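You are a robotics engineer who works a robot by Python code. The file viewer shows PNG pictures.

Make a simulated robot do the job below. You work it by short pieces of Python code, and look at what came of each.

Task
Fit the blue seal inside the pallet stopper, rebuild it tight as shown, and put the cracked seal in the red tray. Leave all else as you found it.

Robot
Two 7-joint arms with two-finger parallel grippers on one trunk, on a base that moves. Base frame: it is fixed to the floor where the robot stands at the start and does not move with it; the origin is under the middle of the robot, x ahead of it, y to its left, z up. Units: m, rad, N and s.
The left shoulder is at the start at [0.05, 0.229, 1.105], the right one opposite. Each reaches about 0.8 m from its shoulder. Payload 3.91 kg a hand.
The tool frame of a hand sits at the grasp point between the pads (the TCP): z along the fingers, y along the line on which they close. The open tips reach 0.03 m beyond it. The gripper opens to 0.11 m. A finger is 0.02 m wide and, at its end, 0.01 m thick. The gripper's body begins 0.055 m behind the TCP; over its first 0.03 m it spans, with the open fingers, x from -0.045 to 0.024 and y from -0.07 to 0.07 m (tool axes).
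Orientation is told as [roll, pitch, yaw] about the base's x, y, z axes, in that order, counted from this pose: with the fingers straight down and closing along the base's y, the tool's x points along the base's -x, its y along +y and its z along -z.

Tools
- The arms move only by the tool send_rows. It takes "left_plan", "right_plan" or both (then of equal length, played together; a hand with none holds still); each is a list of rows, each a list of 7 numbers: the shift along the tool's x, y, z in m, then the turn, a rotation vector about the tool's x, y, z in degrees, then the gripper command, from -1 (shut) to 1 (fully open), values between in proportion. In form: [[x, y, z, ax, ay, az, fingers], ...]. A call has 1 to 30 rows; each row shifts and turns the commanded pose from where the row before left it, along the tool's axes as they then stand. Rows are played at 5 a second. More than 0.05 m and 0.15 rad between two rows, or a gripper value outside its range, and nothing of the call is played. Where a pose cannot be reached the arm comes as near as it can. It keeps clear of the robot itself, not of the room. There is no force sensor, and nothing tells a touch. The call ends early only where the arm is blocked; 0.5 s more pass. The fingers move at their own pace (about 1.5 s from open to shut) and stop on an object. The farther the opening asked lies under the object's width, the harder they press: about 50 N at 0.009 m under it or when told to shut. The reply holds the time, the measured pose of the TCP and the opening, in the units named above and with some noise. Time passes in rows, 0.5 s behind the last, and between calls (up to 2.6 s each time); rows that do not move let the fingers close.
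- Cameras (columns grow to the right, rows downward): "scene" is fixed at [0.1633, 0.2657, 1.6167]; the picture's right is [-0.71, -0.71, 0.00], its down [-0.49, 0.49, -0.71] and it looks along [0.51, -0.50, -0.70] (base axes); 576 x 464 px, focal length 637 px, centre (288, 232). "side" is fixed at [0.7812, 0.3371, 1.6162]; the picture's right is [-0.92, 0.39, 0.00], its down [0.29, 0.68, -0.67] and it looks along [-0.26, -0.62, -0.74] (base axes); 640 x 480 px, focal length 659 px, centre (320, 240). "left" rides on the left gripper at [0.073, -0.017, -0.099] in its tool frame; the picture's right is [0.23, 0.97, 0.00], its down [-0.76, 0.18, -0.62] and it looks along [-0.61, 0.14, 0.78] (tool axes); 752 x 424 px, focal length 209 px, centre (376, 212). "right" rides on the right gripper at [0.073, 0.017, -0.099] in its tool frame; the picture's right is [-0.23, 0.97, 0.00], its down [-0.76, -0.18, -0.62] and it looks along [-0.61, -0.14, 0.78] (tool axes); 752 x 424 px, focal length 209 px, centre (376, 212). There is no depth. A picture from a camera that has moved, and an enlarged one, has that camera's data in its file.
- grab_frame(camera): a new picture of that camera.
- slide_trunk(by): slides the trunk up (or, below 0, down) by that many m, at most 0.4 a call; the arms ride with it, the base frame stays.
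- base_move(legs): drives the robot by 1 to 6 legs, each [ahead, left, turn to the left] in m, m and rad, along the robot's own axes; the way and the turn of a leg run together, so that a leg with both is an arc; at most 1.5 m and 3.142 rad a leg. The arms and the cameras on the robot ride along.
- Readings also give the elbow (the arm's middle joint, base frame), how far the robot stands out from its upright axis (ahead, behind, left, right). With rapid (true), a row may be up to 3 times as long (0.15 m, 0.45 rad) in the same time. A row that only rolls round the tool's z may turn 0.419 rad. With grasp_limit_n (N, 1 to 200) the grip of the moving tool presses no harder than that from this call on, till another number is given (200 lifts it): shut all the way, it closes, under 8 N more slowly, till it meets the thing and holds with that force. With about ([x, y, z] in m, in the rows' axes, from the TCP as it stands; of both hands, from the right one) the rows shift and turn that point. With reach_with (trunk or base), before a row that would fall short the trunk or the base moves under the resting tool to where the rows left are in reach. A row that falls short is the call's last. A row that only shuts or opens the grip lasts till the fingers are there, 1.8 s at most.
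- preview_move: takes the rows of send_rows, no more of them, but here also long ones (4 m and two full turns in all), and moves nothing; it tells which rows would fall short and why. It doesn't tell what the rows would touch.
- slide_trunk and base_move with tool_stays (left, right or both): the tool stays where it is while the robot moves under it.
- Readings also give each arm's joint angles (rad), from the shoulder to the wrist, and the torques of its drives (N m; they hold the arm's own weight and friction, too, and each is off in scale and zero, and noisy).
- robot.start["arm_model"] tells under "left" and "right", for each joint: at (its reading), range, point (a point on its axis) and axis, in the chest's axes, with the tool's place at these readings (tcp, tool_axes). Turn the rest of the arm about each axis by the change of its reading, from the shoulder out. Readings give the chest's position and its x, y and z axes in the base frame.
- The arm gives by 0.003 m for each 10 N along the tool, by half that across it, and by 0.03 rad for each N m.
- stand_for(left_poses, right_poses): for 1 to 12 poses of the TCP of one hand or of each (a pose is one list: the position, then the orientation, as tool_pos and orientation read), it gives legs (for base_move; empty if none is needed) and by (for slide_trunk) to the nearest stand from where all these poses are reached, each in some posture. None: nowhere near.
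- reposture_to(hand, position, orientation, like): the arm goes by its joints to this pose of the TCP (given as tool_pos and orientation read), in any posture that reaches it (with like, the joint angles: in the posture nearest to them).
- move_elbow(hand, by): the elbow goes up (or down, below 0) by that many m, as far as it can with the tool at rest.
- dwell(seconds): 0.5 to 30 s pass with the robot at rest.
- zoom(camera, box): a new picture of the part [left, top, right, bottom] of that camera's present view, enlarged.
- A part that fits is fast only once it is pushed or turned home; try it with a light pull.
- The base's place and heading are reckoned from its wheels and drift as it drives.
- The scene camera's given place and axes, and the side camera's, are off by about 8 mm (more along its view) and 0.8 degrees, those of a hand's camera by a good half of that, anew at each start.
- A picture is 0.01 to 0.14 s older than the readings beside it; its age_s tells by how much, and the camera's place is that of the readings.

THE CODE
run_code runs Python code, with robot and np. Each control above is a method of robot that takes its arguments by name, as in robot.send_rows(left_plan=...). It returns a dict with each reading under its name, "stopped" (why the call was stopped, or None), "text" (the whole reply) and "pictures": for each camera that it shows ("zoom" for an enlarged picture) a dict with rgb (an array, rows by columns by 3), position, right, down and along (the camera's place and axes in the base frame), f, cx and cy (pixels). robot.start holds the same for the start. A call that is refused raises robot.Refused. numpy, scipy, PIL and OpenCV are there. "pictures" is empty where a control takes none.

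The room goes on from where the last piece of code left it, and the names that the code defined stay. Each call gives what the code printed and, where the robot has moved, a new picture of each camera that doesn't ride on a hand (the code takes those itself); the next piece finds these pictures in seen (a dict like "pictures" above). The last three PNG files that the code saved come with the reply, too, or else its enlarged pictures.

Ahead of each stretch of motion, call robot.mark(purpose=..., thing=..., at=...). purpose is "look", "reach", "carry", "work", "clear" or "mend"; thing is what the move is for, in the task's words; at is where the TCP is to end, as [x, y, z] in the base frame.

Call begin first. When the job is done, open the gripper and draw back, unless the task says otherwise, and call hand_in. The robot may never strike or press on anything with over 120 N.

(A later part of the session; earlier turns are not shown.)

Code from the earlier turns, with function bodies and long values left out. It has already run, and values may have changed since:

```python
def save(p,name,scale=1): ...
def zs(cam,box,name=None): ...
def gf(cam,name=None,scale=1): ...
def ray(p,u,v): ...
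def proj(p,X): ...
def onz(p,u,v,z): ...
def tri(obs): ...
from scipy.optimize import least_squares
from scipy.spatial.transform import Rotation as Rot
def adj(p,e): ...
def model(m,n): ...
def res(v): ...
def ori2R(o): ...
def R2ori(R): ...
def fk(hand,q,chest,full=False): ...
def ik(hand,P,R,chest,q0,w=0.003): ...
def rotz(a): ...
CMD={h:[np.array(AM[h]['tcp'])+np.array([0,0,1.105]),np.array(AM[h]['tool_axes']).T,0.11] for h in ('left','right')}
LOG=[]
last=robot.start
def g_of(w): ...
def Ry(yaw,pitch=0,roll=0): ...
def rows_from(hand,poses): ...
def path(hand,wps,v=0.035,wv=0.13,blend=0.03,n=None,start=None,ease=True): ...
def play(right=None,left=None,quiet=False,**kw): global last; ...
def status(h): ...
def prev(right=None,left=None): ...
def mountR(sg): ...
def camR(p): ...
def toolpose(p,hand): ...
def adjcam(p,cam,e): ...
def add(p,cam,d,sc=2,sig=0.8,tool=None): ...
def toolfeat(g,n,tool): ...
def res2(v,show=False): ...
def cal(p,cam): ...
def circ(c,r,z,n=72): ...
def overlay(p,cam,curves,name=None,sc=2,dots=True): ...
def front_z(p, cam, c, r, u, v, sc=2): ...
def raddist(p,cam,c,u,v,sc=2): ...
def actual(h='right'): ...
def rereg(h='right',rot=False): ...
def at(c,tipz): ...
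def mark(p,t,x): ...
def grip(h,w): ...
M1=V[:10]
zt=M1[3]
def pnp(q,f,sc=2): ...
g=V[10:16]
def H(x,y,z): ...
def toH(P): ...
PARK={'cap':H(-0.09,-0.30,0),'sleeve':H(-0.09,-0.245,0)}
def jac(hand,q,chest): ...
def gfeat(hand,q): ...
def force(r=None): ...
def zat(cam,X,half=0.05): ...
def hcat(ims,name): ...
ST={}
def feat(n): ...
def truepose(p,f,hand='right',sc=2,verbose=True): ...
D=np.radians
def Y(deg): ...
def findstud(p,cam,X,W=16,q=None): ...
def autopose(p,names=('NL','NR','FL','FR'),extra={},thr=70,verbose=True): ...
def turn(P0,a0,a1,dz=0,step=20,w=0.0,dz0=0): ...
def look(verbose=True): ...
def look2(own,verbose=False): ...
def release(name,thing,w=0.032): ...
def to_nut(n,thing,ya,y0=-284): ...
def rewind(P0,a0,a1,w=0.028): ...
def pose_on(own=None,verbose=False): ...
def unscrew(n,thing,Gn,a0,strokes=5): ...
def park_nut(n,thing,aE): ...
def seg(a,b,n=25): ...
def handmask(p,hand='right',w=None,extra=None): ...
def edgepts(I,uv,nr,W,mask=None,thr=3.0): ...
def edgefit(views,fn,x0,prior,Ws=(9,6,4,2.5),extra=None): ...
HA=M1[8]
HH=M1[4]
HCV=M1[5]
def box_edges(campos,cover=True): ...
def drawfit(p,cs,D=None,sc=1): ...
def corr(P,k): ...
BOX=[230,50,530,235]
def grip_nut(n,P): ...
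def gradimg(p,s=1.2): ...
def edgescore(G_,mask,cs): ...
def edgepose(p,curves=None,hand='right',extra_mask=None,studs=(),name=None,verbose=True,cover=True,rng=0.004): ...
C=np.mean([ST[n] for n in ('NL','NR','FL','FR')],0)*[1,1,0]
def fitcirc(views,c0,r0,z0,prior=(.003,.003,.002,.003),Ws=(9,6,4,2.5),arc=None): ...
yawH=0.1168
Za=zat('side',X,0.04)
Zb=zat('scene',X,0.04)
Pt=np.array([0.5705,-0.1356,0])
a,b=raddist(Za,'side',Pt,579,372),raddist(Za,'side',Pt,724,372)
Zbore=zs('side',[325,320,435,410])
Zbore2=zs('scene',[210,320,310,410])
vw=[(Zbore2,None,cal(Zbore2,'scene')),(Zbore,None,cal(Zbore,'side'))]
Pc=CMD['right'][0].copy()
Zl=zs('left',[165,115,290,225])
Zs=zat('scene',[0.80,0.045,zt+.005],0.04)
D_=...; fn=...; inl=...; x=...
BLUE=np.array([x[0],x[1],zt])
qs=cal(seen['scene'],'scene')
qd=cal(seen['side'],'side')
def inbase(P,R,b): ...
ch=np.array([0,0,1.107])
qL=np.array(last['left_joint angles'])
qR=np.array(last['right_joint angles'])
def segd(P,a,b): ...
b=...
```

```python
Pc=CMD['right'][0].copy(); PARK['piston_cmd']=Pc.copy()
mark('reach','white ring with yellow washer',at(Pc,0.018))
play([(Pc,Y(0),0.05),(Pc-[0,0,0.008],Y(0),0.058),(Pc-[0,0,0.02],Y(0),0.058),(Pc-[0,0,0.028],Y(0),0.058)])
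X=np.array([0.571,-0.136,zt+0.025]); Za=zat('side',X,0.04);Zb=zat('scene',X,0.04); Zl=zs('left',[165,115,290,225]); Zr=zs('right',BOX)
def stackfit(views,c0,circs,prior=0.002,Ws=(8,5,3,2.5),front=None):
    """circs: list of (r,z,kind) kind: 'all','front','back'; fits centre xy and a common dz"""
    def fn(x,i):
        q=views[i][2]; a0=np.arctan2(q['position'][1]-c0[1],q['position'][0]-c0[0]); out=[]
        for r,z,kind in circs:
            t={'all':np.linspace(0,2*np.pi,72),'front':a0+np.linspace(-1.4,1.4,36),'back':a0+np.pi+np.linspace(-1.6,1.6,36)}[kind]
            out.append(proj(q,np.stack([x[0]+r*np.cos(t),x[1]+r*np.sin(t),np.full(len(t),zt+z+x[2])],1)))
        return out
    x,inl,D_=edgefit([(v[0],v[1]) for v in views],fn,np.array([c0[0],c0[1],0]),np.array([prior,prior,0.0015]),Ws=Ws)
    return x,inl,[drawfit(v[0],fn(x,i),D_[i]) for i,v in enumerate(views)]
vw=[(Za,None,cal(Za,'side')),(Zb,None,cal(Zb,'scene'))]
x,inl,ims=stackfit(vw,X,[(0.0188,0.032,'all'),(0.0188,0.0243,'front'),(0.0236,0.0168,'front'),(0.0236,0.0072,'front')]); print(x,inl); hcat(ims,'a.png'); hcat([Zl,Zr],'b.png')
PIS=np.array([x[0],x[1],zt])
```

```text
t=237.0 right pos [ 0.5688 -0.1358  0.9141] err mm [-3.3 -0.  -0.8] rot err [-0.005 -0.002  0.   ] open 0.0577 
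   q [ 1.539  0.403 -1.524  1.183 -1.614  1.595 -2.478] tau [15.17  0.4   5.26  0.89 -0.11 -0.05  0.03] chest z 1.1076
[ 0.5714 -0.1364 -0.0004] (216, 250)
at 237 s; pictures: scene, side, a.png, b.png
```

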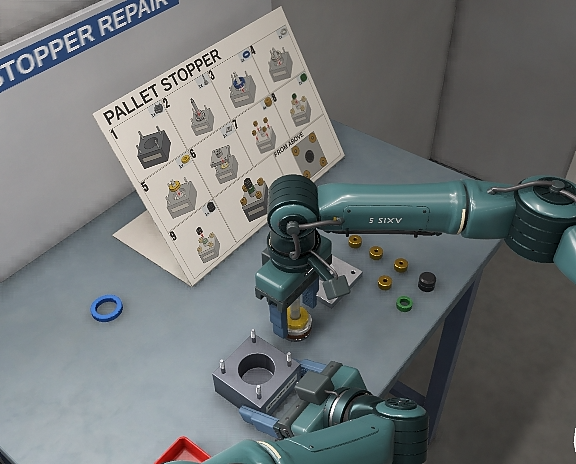

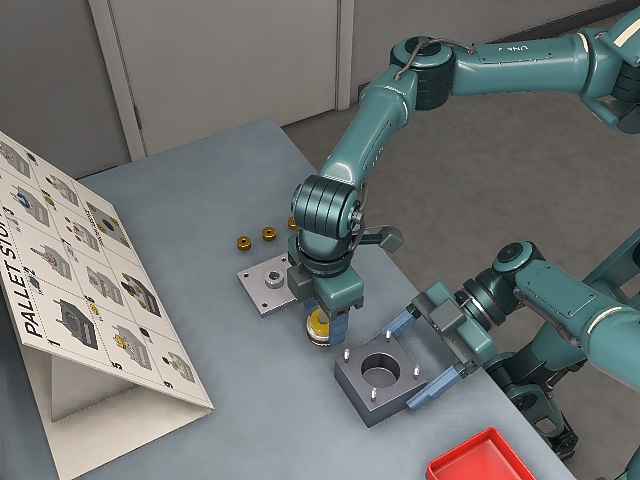

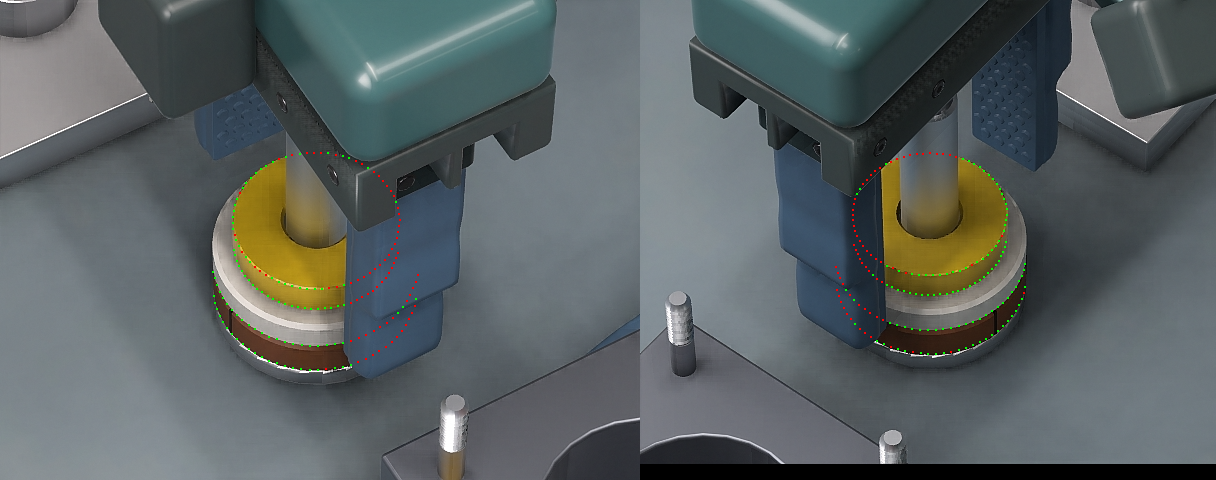

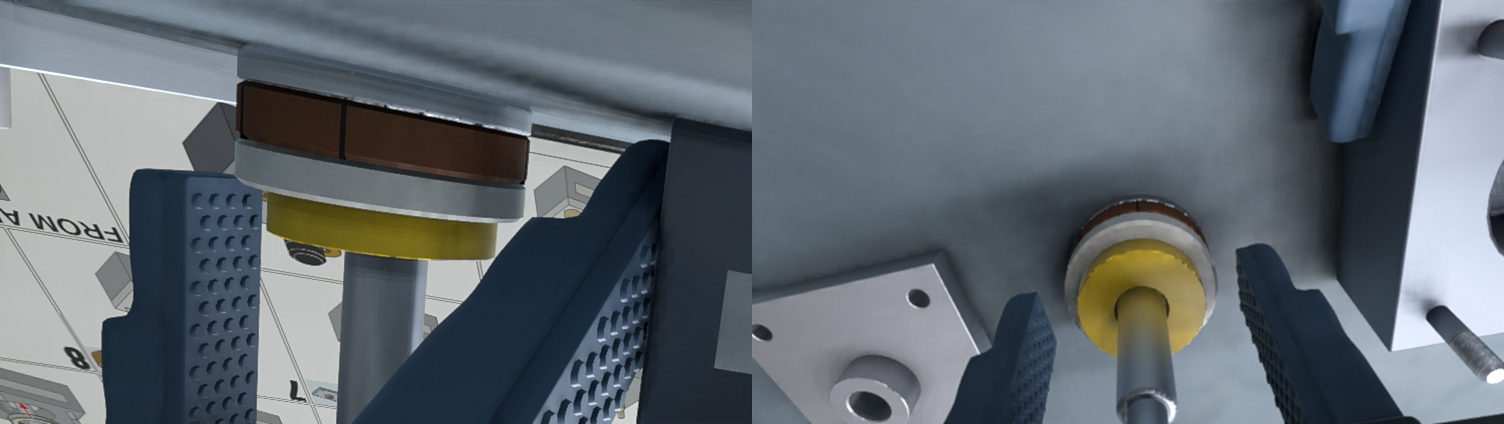

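```python
def arc(c,r,z,kind,campos):
    a0=np.arctan2(campos[1]-c[1],campos[0]-c[0]); t={'all':np.linspace(0,2*np.pi,72),'front':a0+np.linspace(-1.3,1.3,36),'wide':a0+np.linspace(-2.2,2.2,56),'back':a0+np.pi+np.linspace(-1.6,1.6,36)}[kind]
    return np.stack([c[0]+r*np.cos(t),c[1]+r*np.sin(t),np.full(len(t),z)],1)
cp=Zr['position']
P,R=edgepose(Zr,curves=[arc(PIS,.0188,zt+.0316,'all',cp),arc(PIS,.0236,zt+.0164,'front',cp)]+box_edges(cp,False),name='c.png')
corr(P,0.7); G=at(PIS,0.0178)
play([(G+[0,0,0.003],Y(0),0.055),(G,Y(0),0.053)],quiet=True)
Zr=zs('right',BOX);cp=Zr['position']
P,R=edgepose(Zr,curves=[arc(PIS,.0188,zt+.0316,'all',cp),arc(PIS,.0236,zt+.0164,'front',cp)]+box_edges(cp,False)); corr(P,0.7)
assert np.abs(P-G).max()<0.0016
play([(G,Y(0),0.051),(G,Y(0),0.0)],grasp_limit_n=20)
Zw0=zs('right',BOX); Zl0=zs('left',[165,115,290,225])
mark('carry','white ring with yellow washer',at(H(-0.06,-0.18,0),0.002))
play([(G+[0,0,d],Y(0),0.0) for d in (0.002,0.005)]);print(force())
hcat([Zl0,zs('left',[165,115,290,225])],'a.png')
```

```text
true [ 0.5717 -0.1367  0.9135] true-CMD [-0.4 -0.9 -1.4] true-read [ 2.9 -0.9 -0.6] rot [-0.005 -0.001 -0.   ] inl (121, 143) []
true [ 0.5715 -0.1368  0.9056] true-CMD [ 0.1 -0.4 -1. ] true-read [ 0.3 -0.9 -1.2] rot [-0.004 -0.001  0.   ] inl (115, 139) []
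t=239.0 right pos [ 0.5709 -0.1358  0.907 ] err mm [-0.5  0.6  0.3] rot err [-0.005  0.     0.   ] open 0.0464 
   q [ 1.529  0.398 -1.529  1.178 -1.62   1.585 -2.48 ] tau [15.52 -0.23  5.43  0.91 -0.1  -0.04  0.02] chest z 1.1076
t=239.7 right pos [ 0.5711 -0.1349  0.9149] err mm [-0.3  1.5  3.2] rot err [-0.005 -0.002  0.   ] open 0.0464 
   q [ 1.538  0.398 -1.525  1.178 -1.616  1.592 -2.48 ] tau [15.81  0.03  5.05  0.58  0.01  0.05 -0.01] chest z 1.1076
[-1.4956 -0.1349  0.3427]
at 240 s; pictures: scene, side, c.png, a.png
```

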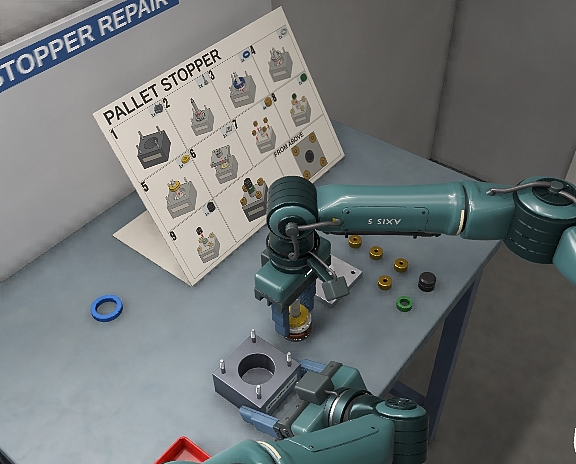

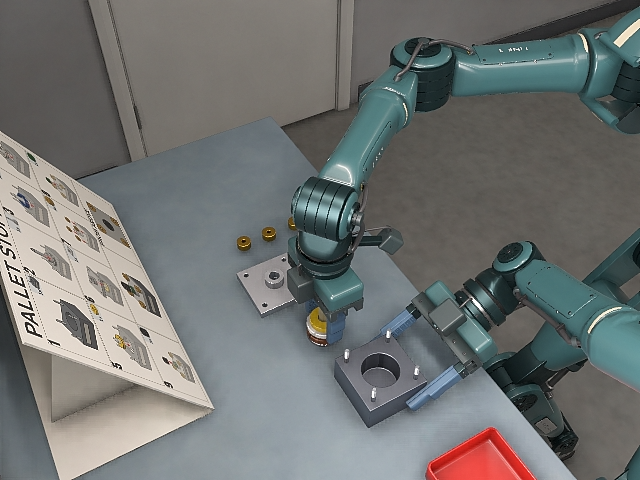

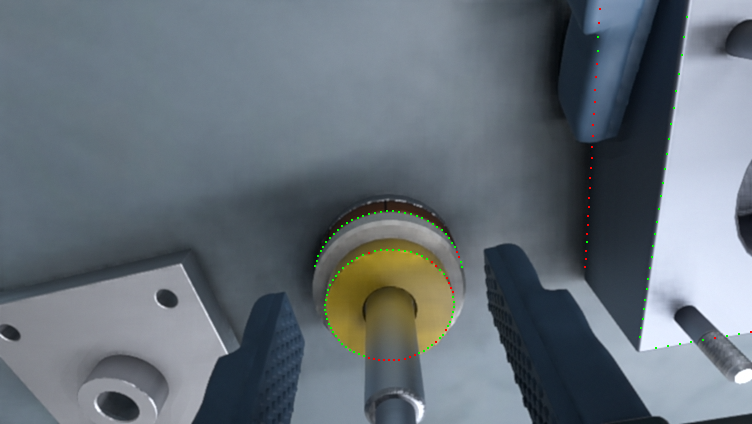

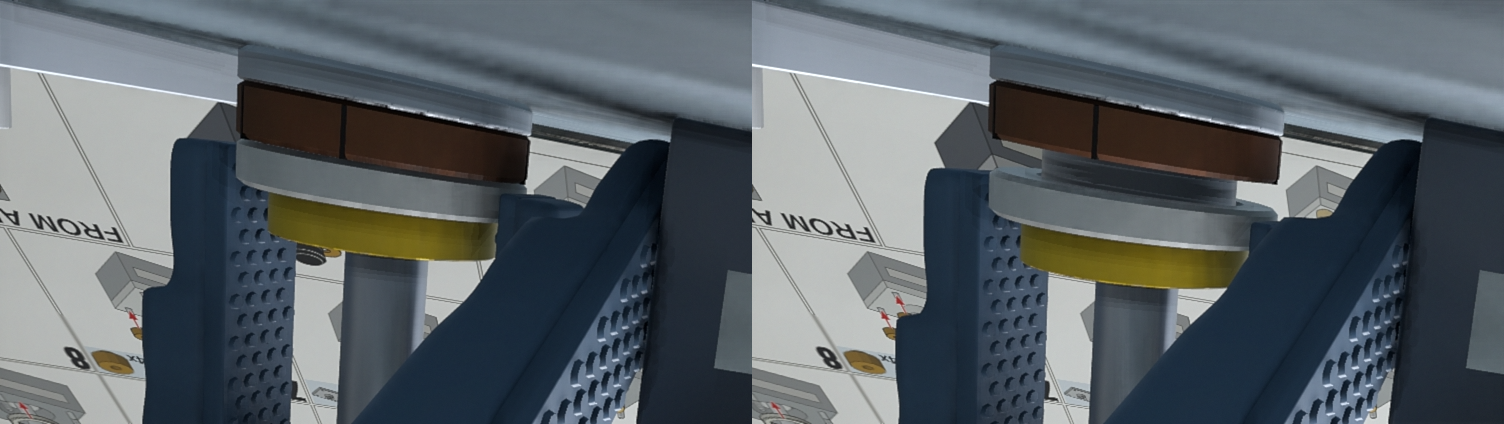

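```python
PARK['white']=H(-0.062,-0.178,0); P=at(PARK['white'],0.0014)
play(path('right',[(at(PIS,0.07),None,0.0),(at(PIS,0.108),None,0.0),(at(PARK['white'],0.098)+[0.012,0.012,0],None,0.0),(at(PARK['white'],0.05),None,0.0),(at(PARK['white'],0.016),None,0.0),(P,None,0.0)],v=[0.012,0.016,0.022,0.022,0.018,0.006],blend=0.015))
print(force().round(1))
Zw1=zs('right',BOX); hcat([Zw0,Zw1],'a.png')
Za=zat('side',PIS+[0,0,.035],0.05);Zb=zat('scene',PIS+[0,0,.035],0.05); hcat([Za,Zb],'b.png'); gf('left','c.png')
```

```text
t=244.0 right pos [ 0.4986 -0.2137  0.8917] err mm [-0.2  1.2  1.4] rot err [-0.     0.001 -0.001] open 0.0464 
   q [ 1.485  0.757 -1.531  1.616 -1.632  1.557 -2.402] tau [12.22  0.11  5.97  0.78 -0.07 -0.09 -0.01] chest z 1.1085
[-1.6 -0.9  1.7]
at 244 s; pictures: scene, side, a.png, b.png, c.png
```

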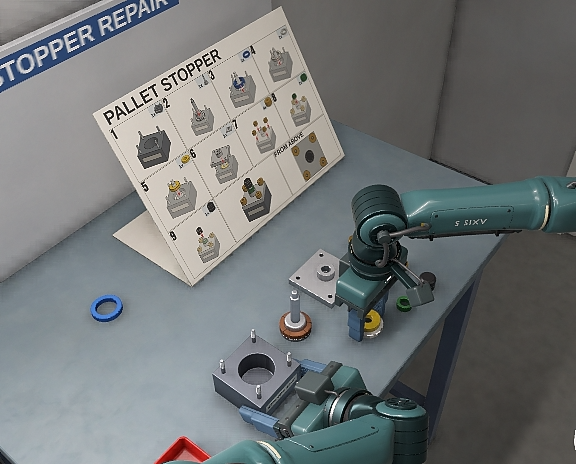

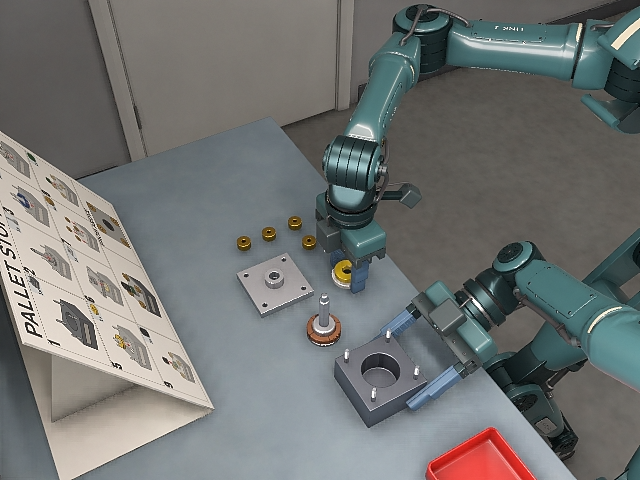

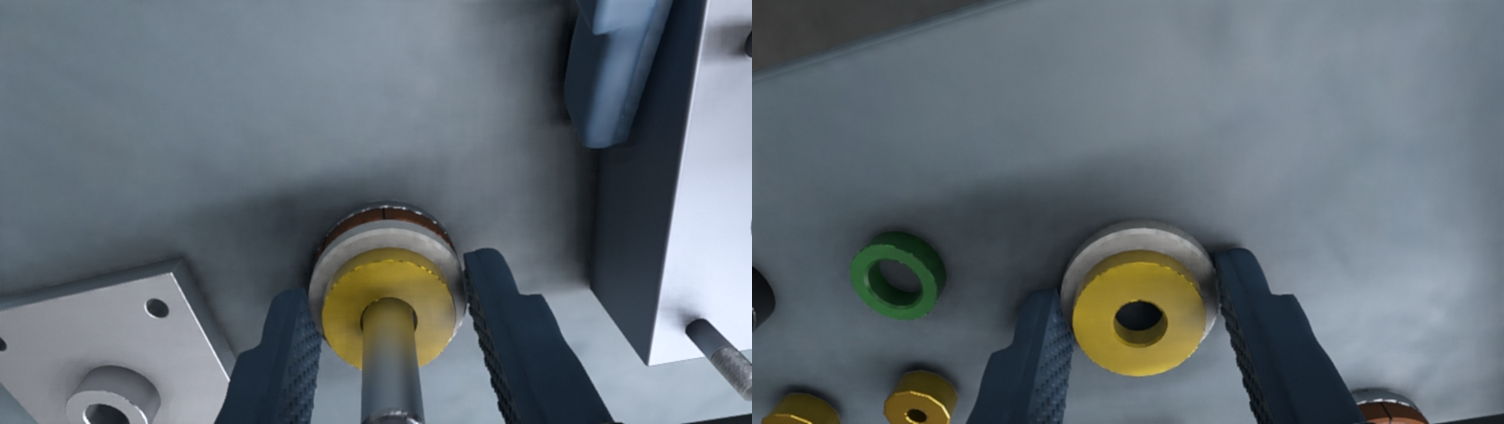

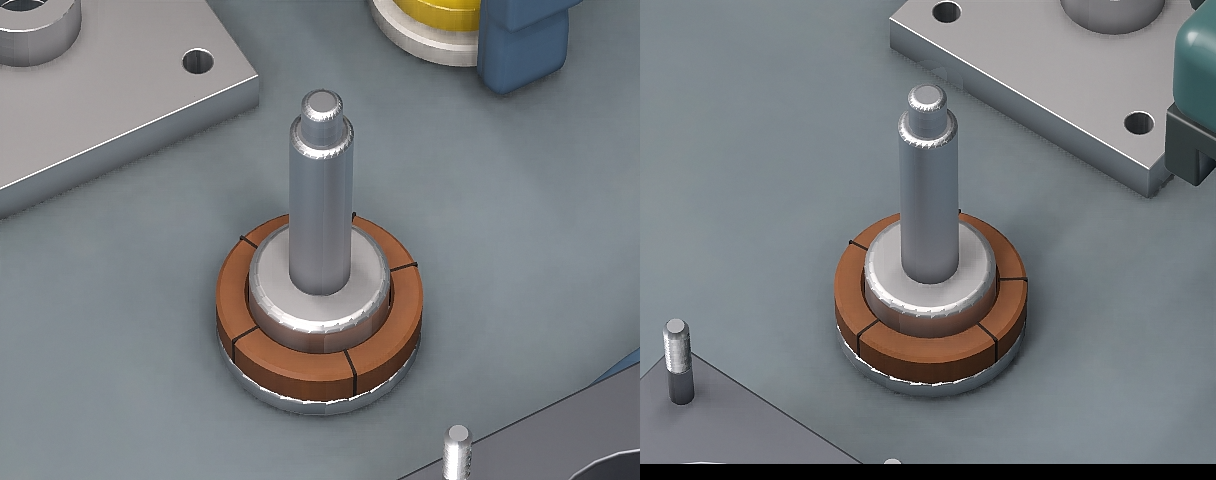

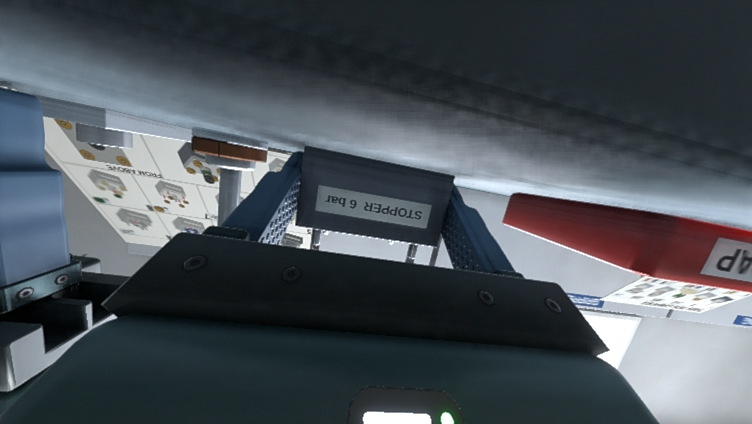

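```python
qa,qb=cal(Zb,'scene'),cal(Za,'side')
X,e=tri([(qa,926.5-640,95),(qb,322,100)]); print('rod top',X,X[2]-zt,e)
Pc=CMD['right'][0]-[0,0,0.0008]; PARK['white_cmd']=(Pc.copy(),CMD['right'][1].copy(),np.array(last['right_tool_pos']))
mark('clear','white ring with yellow washer',Pc+[0,0,0.04])
play([(Pc,Y(0),0.0),(Pc,Y(0),0.058)],quiet=True)
mark('reach','cracked seal',at(PIS,0.009))
play(path('right',[(Pc+[0,0,0.06],None,0.058),(at(PIS,0.104)+[-0.035,-0.04,0],None,0.058),(at(PIS,0.098),None,0.058),(at(PIS,0.05),None,0.058),(at(PIS,0.022),None,0.057)],v=[0.025,0.03,0.025,0.025,0.014],blend=0.02))
Zr=zs('right',BOX);cp=Zr['position']
def seal_curves(c,cp): return [arc(c,.0236,zt+.0148,'wide',cp),arc(c,.0236,zt+.0075,'front',cp),arc(c,.0165,zt+.016,'front',cp)]
P,R=edgepose(Zr,curves=seal_curves(PIS,cp)+box_edges(cp,False),name='a.png')
```

```text
rod top [ 0.5714 -0.1361  0.9453] 0.08636379002488226 [0.0002 0.0002]
t=247.6 right pos [ 0.5717 -0.136   0.9139] err mm [0.3 0.4 3. ] rot err [0.005 0.003 0.002] open 0.0575 
   q [ 1.529  0.4   -1.51   1.173 -1.62   1.597 -2.487] tau [15.69 -0.46  5.24  0.8   0.    0.04 -0.01] chest z 1.1085
true [ 0.5726 -0.1362  0.9128] true-CMD [1.2 0.2 1.9] true-read [ 0.9 -0.2 -1.1] rot [0.004 0.003 0.003] inl (131, 174) []
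at 248 s; pictures: scene, side, a.png
```

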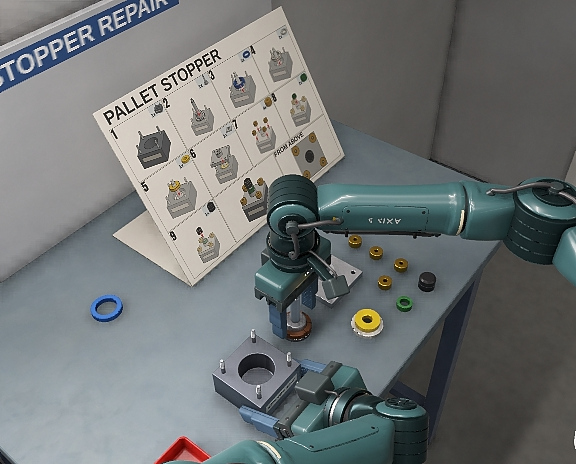

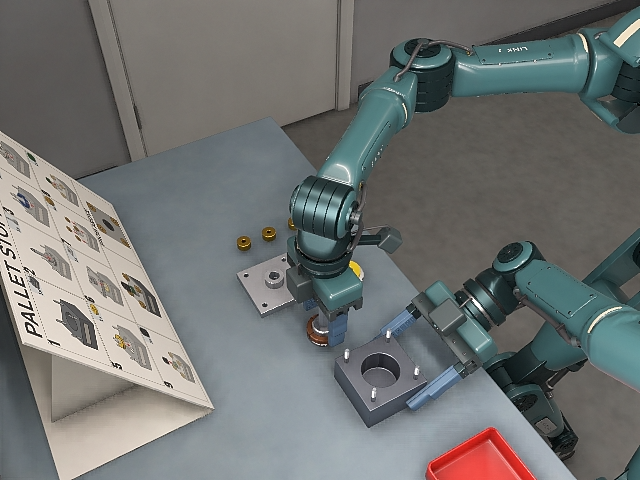

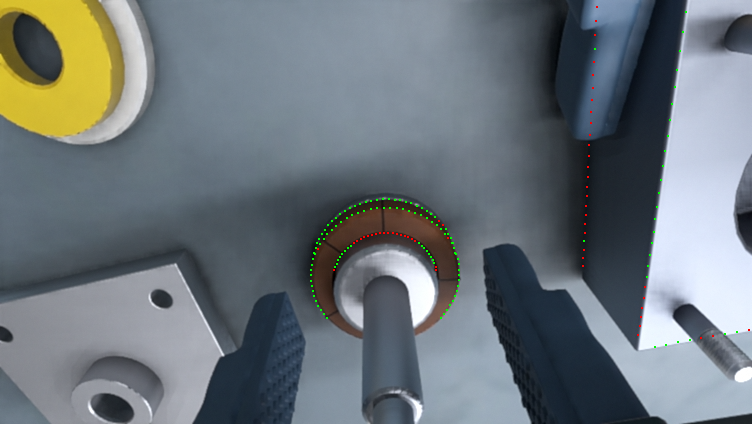

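```python
corr(P,0.7); G=at(PIS,0.009)
play(path('right',[(G,None,0.053)],v=0.007),quiet=True)
Zr=zs('right',BOX);cp=Zr['position']
P,R=edgepose(Zr,curves=seal_curves(PIS,cp)+box_edges(cp,False)); corr(P,0.7)
assert np.abs(P-G).max()<0.0016
play([(G,Y(0),0.051),(G,Y(0),0.0)])
Zs0=zs('right',BOX); Zl0=zs('left',[165,115,290,225])
PARK['old']=H(0.115,-0.005,0)
mark('work','cracked seal',G+[0,0,0.004])
play([(G+[0,0,d],Y(0),0.0) for d in (0.002,0.004)]);print(force())
hcat([Zl0,zs('left',[165,115,290,225])],'a.png')
```

```text
true [ 0.5707 -0.1371  0.8976] true-CMD [-0.7 -0.7 -0.2] true-read [ 2.2 -1.3 -1.6] rot [0.003 0.003 0.002] inl (130, 168) []
t=249.9 right pos [ 0.5706 -0.1359  0.8995] err mm [-0.8  0.5  1.6] rot err [0.005 0.004 0.002] open 0.0461 
   q [ 1.506  0.401 -1.52   1.18  -1.632  1.573 -2.485] tau [15.37 -0.59  5.25  0.55 -0.07  0.01  0.01] chest z 1.1085
t=250.6 right pos [ 0.5707 -0.136   0.9034] err mm [-0.7  0.4  1.5] rot err [0.003 0.003 0.002] open 0.0463 
   q [ 1.513  0.401 -1.517  1.18  -1.628  1.58  -2.485] tau [15.62  0.19  5.44  0.8   0.04  0.03  0.01] chest z 1.1085
[-0.6874  0.0527 -0.0223]
at 251 s; pictures: scene, side, a.png
```

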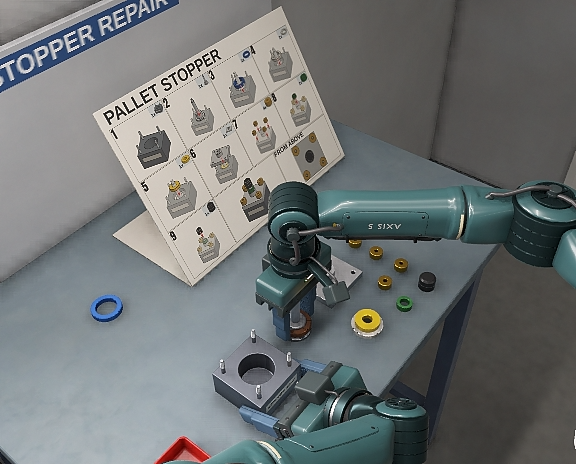

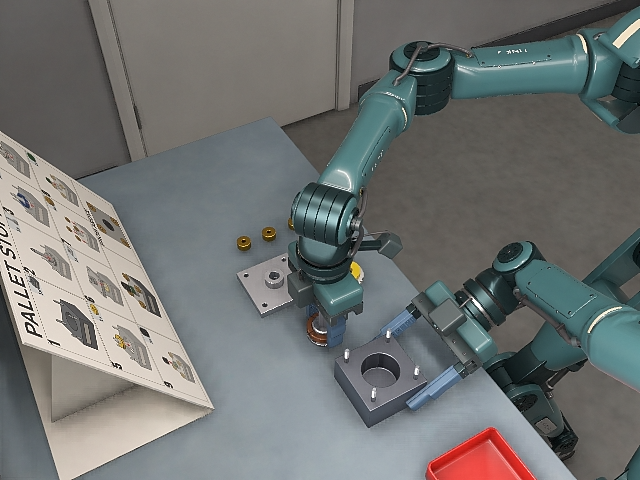

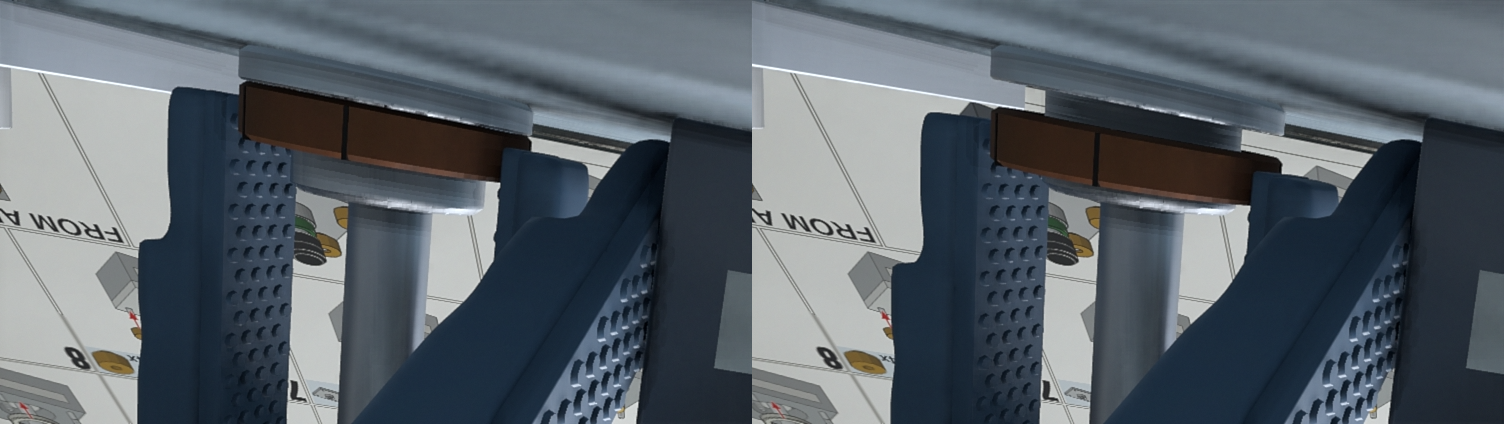

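```python
mark('carry','cracked seal',at(PARK['old'],0.002))
play(path('right',[(at(PIS,0.035),None,0.0),(at(PIS,0.115),None,0.0)],v=[0.01,0.022]))
PL_before=(np.array(last['left_tool_pos']),ori2R(last['left_orientation'])); rb=last
print(last['robot x, y, heading'],last['stands out'])
r=robot.base_move(legs=[[0.105,-0.012,0.297]],tool_stays='left'); last=r; print(r['text'])
Zsc=zs('scene',[200,315,320,430]); Zsd=zs('side',[320,315,440,430])
hcat([overlay(Zsc,'scene',[ST[n] for n in ('NL','NR','FL','FR')],sc=1),overlay(Zsd,'side',[ST[n] for n in ('NL','NR','FL','FR')],sc=1)],'a.png')
gf('right','b.png'); gf('left','c.png')
```

```text
t=252.6 right pos [ 0.5694 -0.1342  1.006 ] err mm [-2.   2.2  2.1] rot err [0.005 0.004 0.002] open 0.0463 
   q [ 1.674  0.379 -1.452  1.136 -1.546  1.754 -2.492] tau [15.95 -0.28  5.06  0.31  0.04  0.08 -0.06] chest z 1.1085
[0.0036, 0.0025, 0.004] [0.618, 0.295, 0.295, 0.392]
time_s: 255.5
left_tool_pos: [0.4967, -0.0354, 0.8858]
left_orientation: [-0.005, -1.1, 0.119]
left_opening: 0.0837
left_joint angles: [1.611, -0.347, -2.032, 1.833, -2.615, 1.703, -0.953]
left_joint torques: [7.2, -0.41, 3.75, -2.24, -0.4, 1.03, -0.1]
left_elbow: [0.3935, 0.2024, 1.1083]
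right_tool_pos: [0.6872, 0.0433, 1.0052]
right_orientation: [0.002, 0.003, 0.417]
right_opening: 0.0463
right_joint angles: [1.691, 0.379, -1.48, 1.134, -1.522, 1.742, -2.494]
right_joint torques: [15.35, -0.52, 5.08, -0.14, -0.05, 0.02, -0.03]
right_elbow: [0.5274, -0.2044, 1.146]
trunk travel left (down, up): [-0.326, 0.177]
robot x, y, heading: [0.1083, 0.0075, 0.299]
stands out: [0.619, 0.295, 0.295, 0.39]
chest position: [0.1051, 0.0041, 1.1061]
chest axes: [[0.9558, 0.2939, -0.0005], [-0.2939, 0.9558, -0.0004], [0.0004, 0.0005, 1.0]]
at 255 s; pictures: scene, side, a.png, b.png, c.png
```

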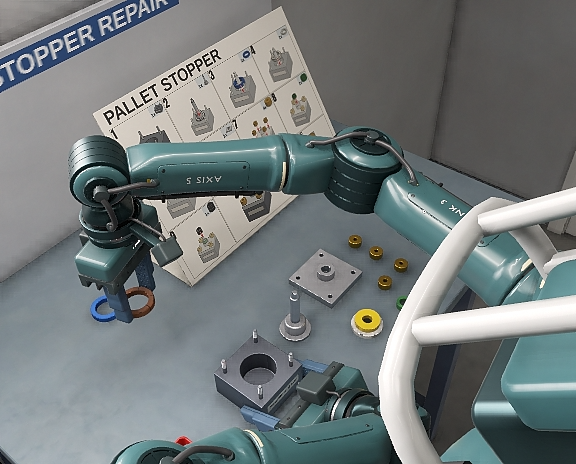

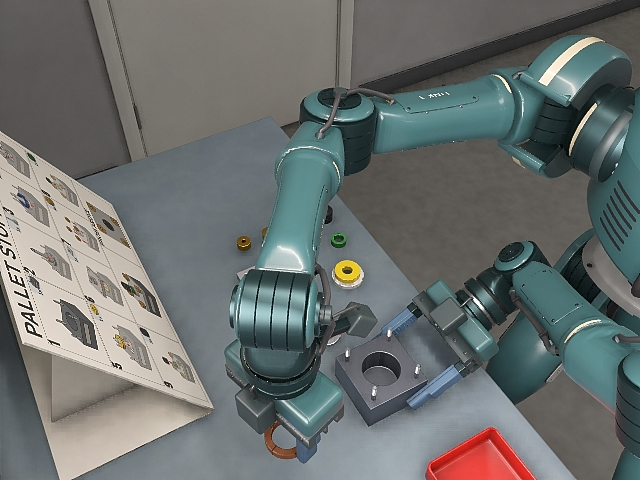

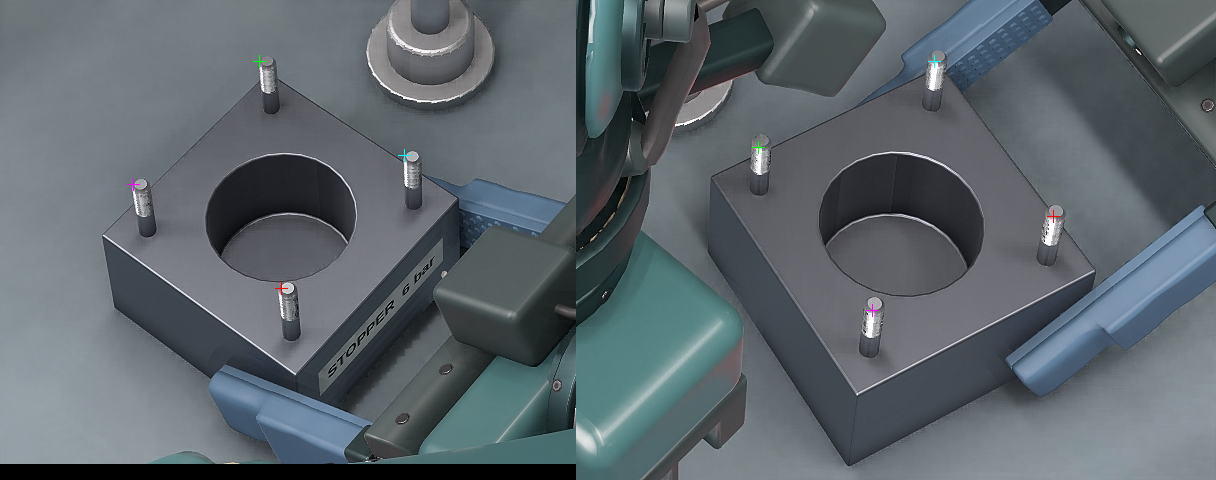

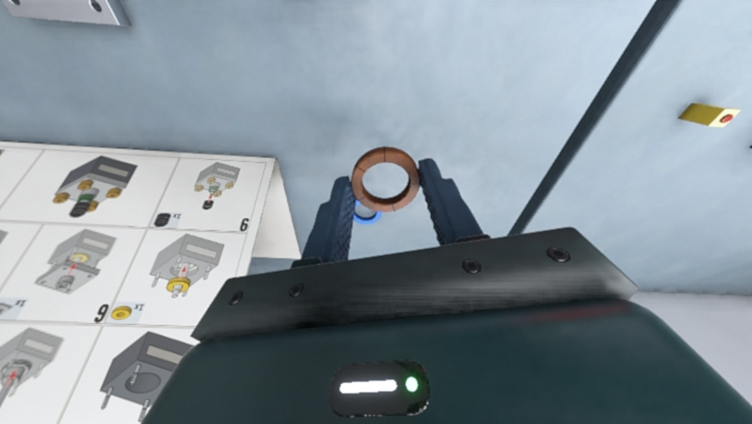

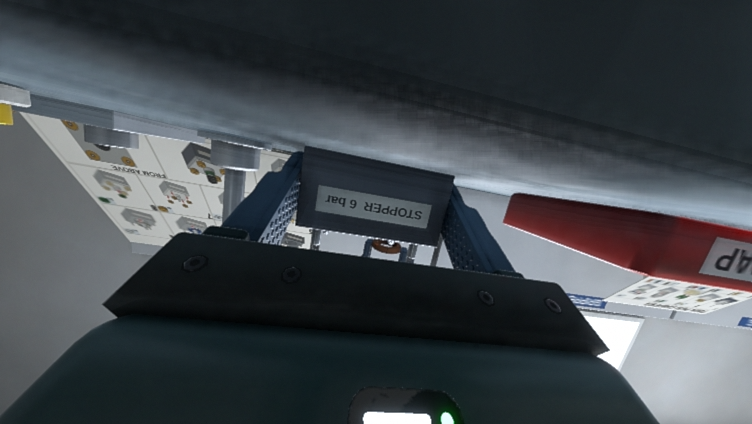

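```python
SR=M1[9];HS=0.0698
def fit_housing(views,cover=False,name=None):
    global C,yawH
    def curves(x,cp):
        cs=[];c=[(-1,-1),(1,-1),(1,1),(-1,1)];R_=rotz(x[2])@Rot.from_rotvec([x[4],x[5],0]).as_matrix();o=np.array([x[0],x[1],zt+x[3]]);T=lambda *v:o+R_@np.array(v)
        h=toH(cp);top=HCV if cover else HH+0.0003
        for i in range(4):
            a=np.array(c[i])*HA;b=np.array(c[(i+1)%4])*HA;vis=((a+b)/2/HA)@h[:2]>HA+0.004
            cs.append(seg(T(*a,top),T(*b,top)))
            if vis: cs.append(seg(T(*a,0),T(*b,0)))
        if not cover: cs.append(o+circ([0,0],0.0247,HH+0.0003)@R_.T)
        return cs
    fn=lambda x,i:[proj(views[i][2],c) for c in curves(x,views[i][2]['position'])]
    x,inl,D_=edgefit([(v[0],v[1]) for v in views],fn,np.array([C[0],C[1],yawH,0,0,0]),np.array([.004,.004,.02,.0005,.005,.005]),Ws=(12,8,5,3,2.5))
    print('housing',x,inl)
    if name: hcat([drawfit(v[0],fn(x,i),D_[i]) for i,v in enumerate(views)],name)
    return x
def set_housing(x):
    global C,yawH
    C=np.array([x[0],x[1],0]);yawH=x[2];M1[0],M1[1],M1[2]=x[0],x[1],x[2]
    for n in('NL','NR','FL','FR'): ST[n]=H(SR*(-1 if n[0]=='N' else 1),SR*(1 if n[1]=='L' else -1),HS)
x=fit_housing([(Zsc,None,cal(Zsc,'scene')),(Zsd,None,cal(Zsd,'side'))],name='a.png')
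set_housing(x)
Pt=np.array(last['right_tool_pos']);X=Pt-[0,0,0.025]
Za=zat('side',X,0.05);Zb=zat('scene',X,0.05)
T=(Pt,ori2R(last['right_orientation']),0.0463);cv=[toolfeat(g,n,T) for n in ['tNR','tFR','tNL','tFL','rNL','rFL']]
overlay(Za,'side',cv,'b.png');overlay(Zb,'scene',cv,'c.png')
for Z_,cam in((Za,'side'),(Zb,'scene')): print([(proj(cal(Z_,cam),c)*2).round(0).tolist() for c in cv])
```

```text
housing [ 0.5381 -0.0321  0.1104  0.0003  0.005  -0.0019] (380, 435)
[[547.0, 334.0], [418.0, 455.0], [873.0, 629.0], [745.0, 757.0], [1204.0, 339.0], [868.0, 677.0]]
[[771.0, 354.0], [622.0, 309.0], [543.0, 680.0], [389.0, 631.0], [322.0, 405.0], [-75.0, 282.0]]
at 255 s; pictures: a.png, b.png, c.png
```

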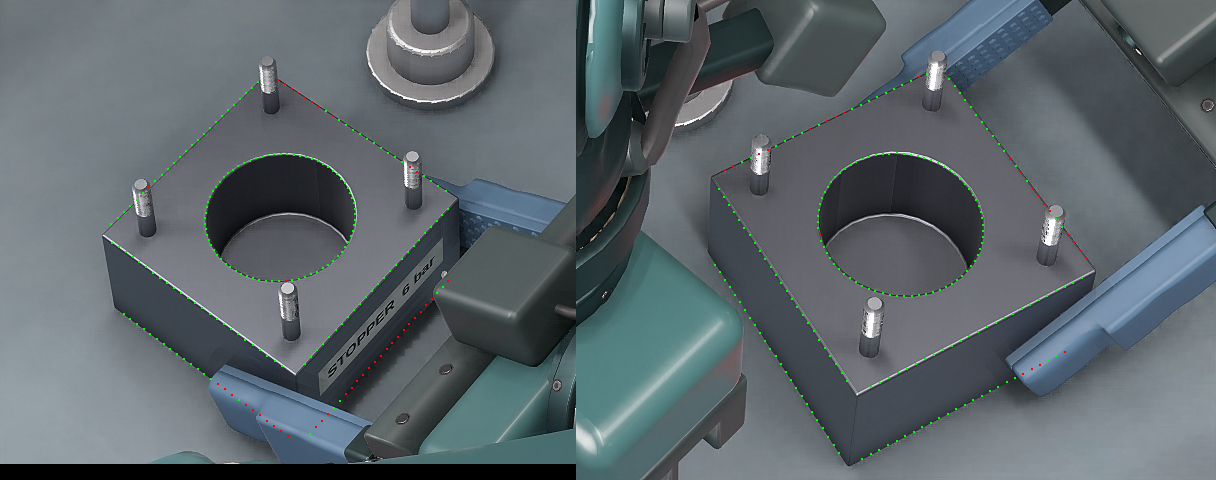

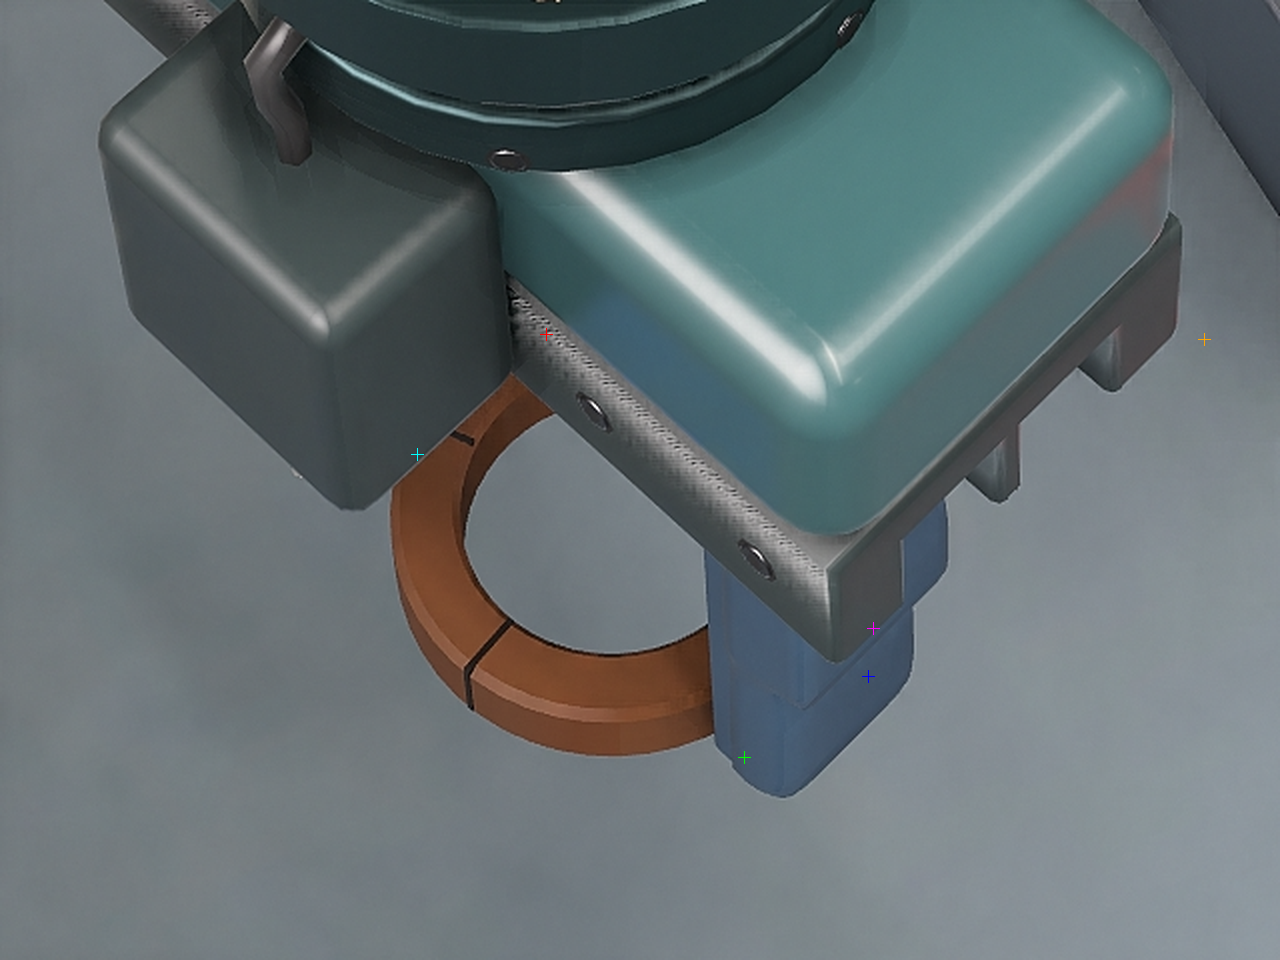

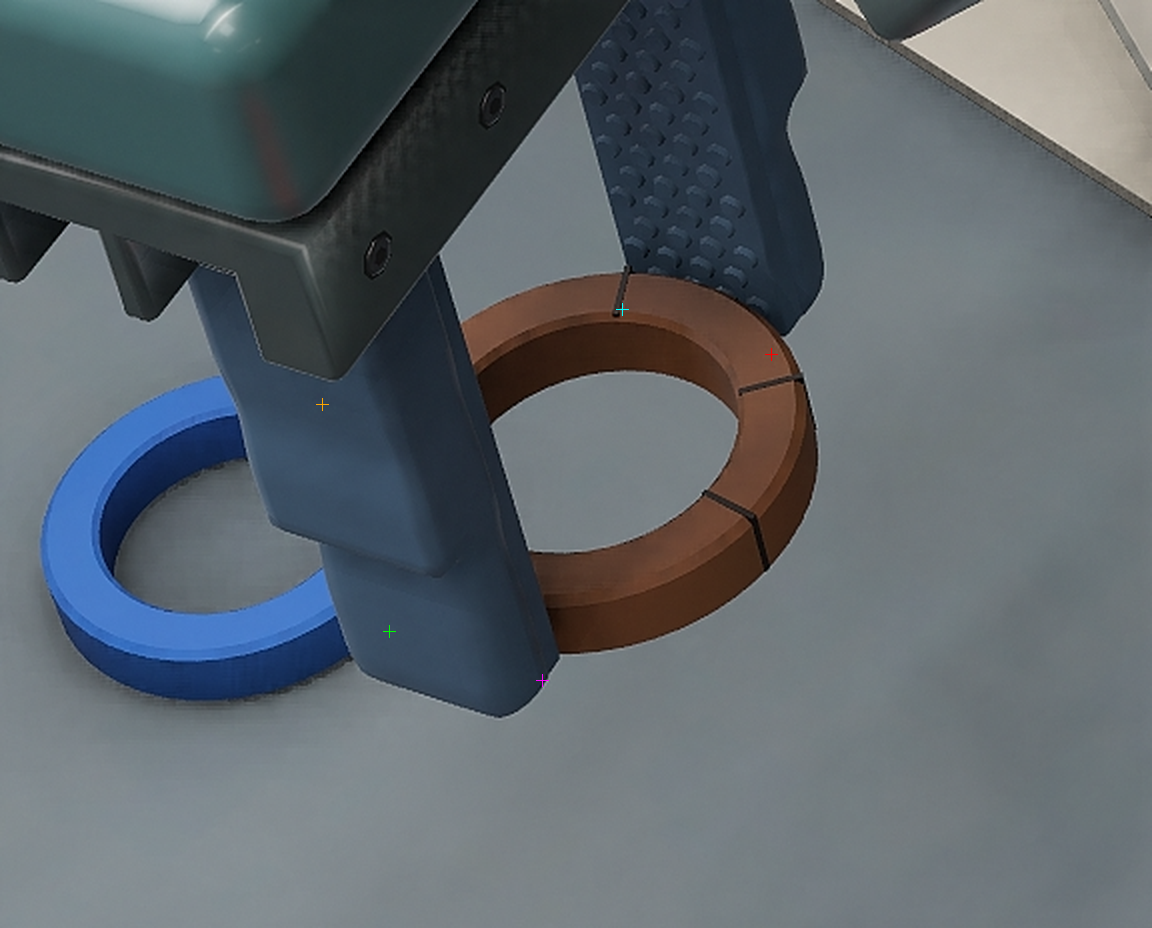

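```python
ob=[(Za,'side','rFL',835,660),(Za,'side','rNL',1175,323),(Za,'side','tFL',716,740),(Zb,'scene','rNL',337,380),(Zb,'scene','tNR',787,334),(Zb,'scene','tNL',559,657)]
def rr(e): return np.concatenate([proj(cal(z,c),toolfeat(g,n,(T[0]+e[:3],rotz(e[3])@T[1],T[2])))*2-[u,v] for z,c,n,u,v in ob]+[[e[3]/0.003]])
s=least_squares(rr,np.zeros(4),x_scale=.001);print(s.x,s.fun.round(1))
print('cam-derived',toolpose(gf('right'),'right')[0],T[0])
hl=H(-0.0435+0.0006,-0.0004+0.0005,0.027); print('left tool expected',hl,'read',last['left_tool_pos'],'before',PL_before[0],R2ori(PL_before[1]))
```

```text
[ 0.0017 -0.0031 -0.0006 -0.0038] [ 0.  -2.7 -2.5  0.   1.2 -0.4  0.6  1.3 -1.3  0.6 -2.1  1.  -1.3]
cam-derived [0.6871 0.0414 1.0065] [0.6872 0.0433 1.0052]
left tool expected [ 0.4955 -0.0367  0.8859] read [0.4967, -0.0354, 0.8858] before [ 0.4973 -0.0362  0.8851] [-0.003 -1.1    0.12 ]
at 255 s; pictures: none, as the robot has not moved
```

```python
DR=rotz(-0.004); DO=np.array([0.55,-0.03,0]); DT=np.array([-0.0003,-0.0018,0])
def W(P): return DR@(np.asarray(P,float)-DO)+DO+DT
def fixpic(p):
    q=dict(p);q['position']=W(p['position'])
    for k in('right','down','along'): q[k]=DR@np.array(p[k])
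    return q
def fixread(r):
    r=dict(r)
    for h in('left','right'):
        r[h+'_tool_pos']=np.round(W(r[h+'_tool_pos']),4); o=list(r[h+'_orientation']); o[2]+=np.arctan2(DR[1,0],DR[0,0]); r[h+'_orientation']=o
    return r
def gf(cam,name=None,scale=1):
    p=robot.grab_frame(camera=cam)['pictures'][cam]
    if name: save(p,name,scale)
    return fixpic(p) if cam in('left','right') else p
def zs(cam,box,name=None):
    p=robot.zoom(camera=cam,box=box)['pictures']['zoom']
    if name: save(p,name)
    return fixpic(p) if cam in('left','right') else p
def play(right=None,left=None,quiet=False,**kw):
    global last
    pl_={h:p for h,p in (('right',right),('left',left)) if p}
    N=max(len(p) for p in pl_.values())
    for h in pl_: pl_[h]=list(pl_[h])+[pl_[h][-1]]*(N-len(pl_[h]))
    for i in range(0,N,30):
        a={h+'_plan':rows_from(h,p[i:i+30]) for h,p in pl_.items()}
        r=fixread(robot.send_rows(**a,**kw)); last=r
        for h,p in pl_.items():
            e=p[i:i+30][-1]; CMD[h]=[np.array(e[0]),e[1],e[2]]
        LOG.append((r['time_s'],{h:list(CMD[h]) for h in CMD},{k:v for k,v in r.items() if k!='pictures'}))
        if r['stopped']:
            print('STOPPED',r['text']); raise RuntimeError('stopped')
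    if not quiet:
        for h in pl_: status(h)
    return r
last=fixread(last)
CMD['right']=[T[0]+s.x[:3],Ry(0.411),0.0]
CMD['left']=[np.array(last['left_tool_pos']),ori2R(last['left_orientation']),0.0]
PARK['old']=np.array([0.675,0.03,zt]); P=at(PARK['old'],0.002)
mark('carry','cracked seal',P)
play(path('right',[(at(PARK['old'],0.05),None,0.0),(at(PARK['old'],0.015),None,0.0),(P,None,0.0)],v=[0.03,0.02,0.006]))
print(force().round(1)); Zo=zs('right',BOX); gl=zs('left',[330,120,450,200]); hcat([Zo,zat('scene',PARK['old'],0.04)],'a.png')
```

```text
t=257.4 right pos [0.6739 0.031  0.8927] err mm [-1.1  1.   1.8] rot err [0.001 0.004 0.002] open 0.0463 
   q [ 1.508  0.457 -1.545  1.288 -1.62   1.555 -2.429] tau [13.33 -0.15  4.78  0.88 -0.23 -0.11  0.06] chest z 1.1063
[-0.6 -0.7  3.5]
at 257 s; pictures: scene, side, a.png
```

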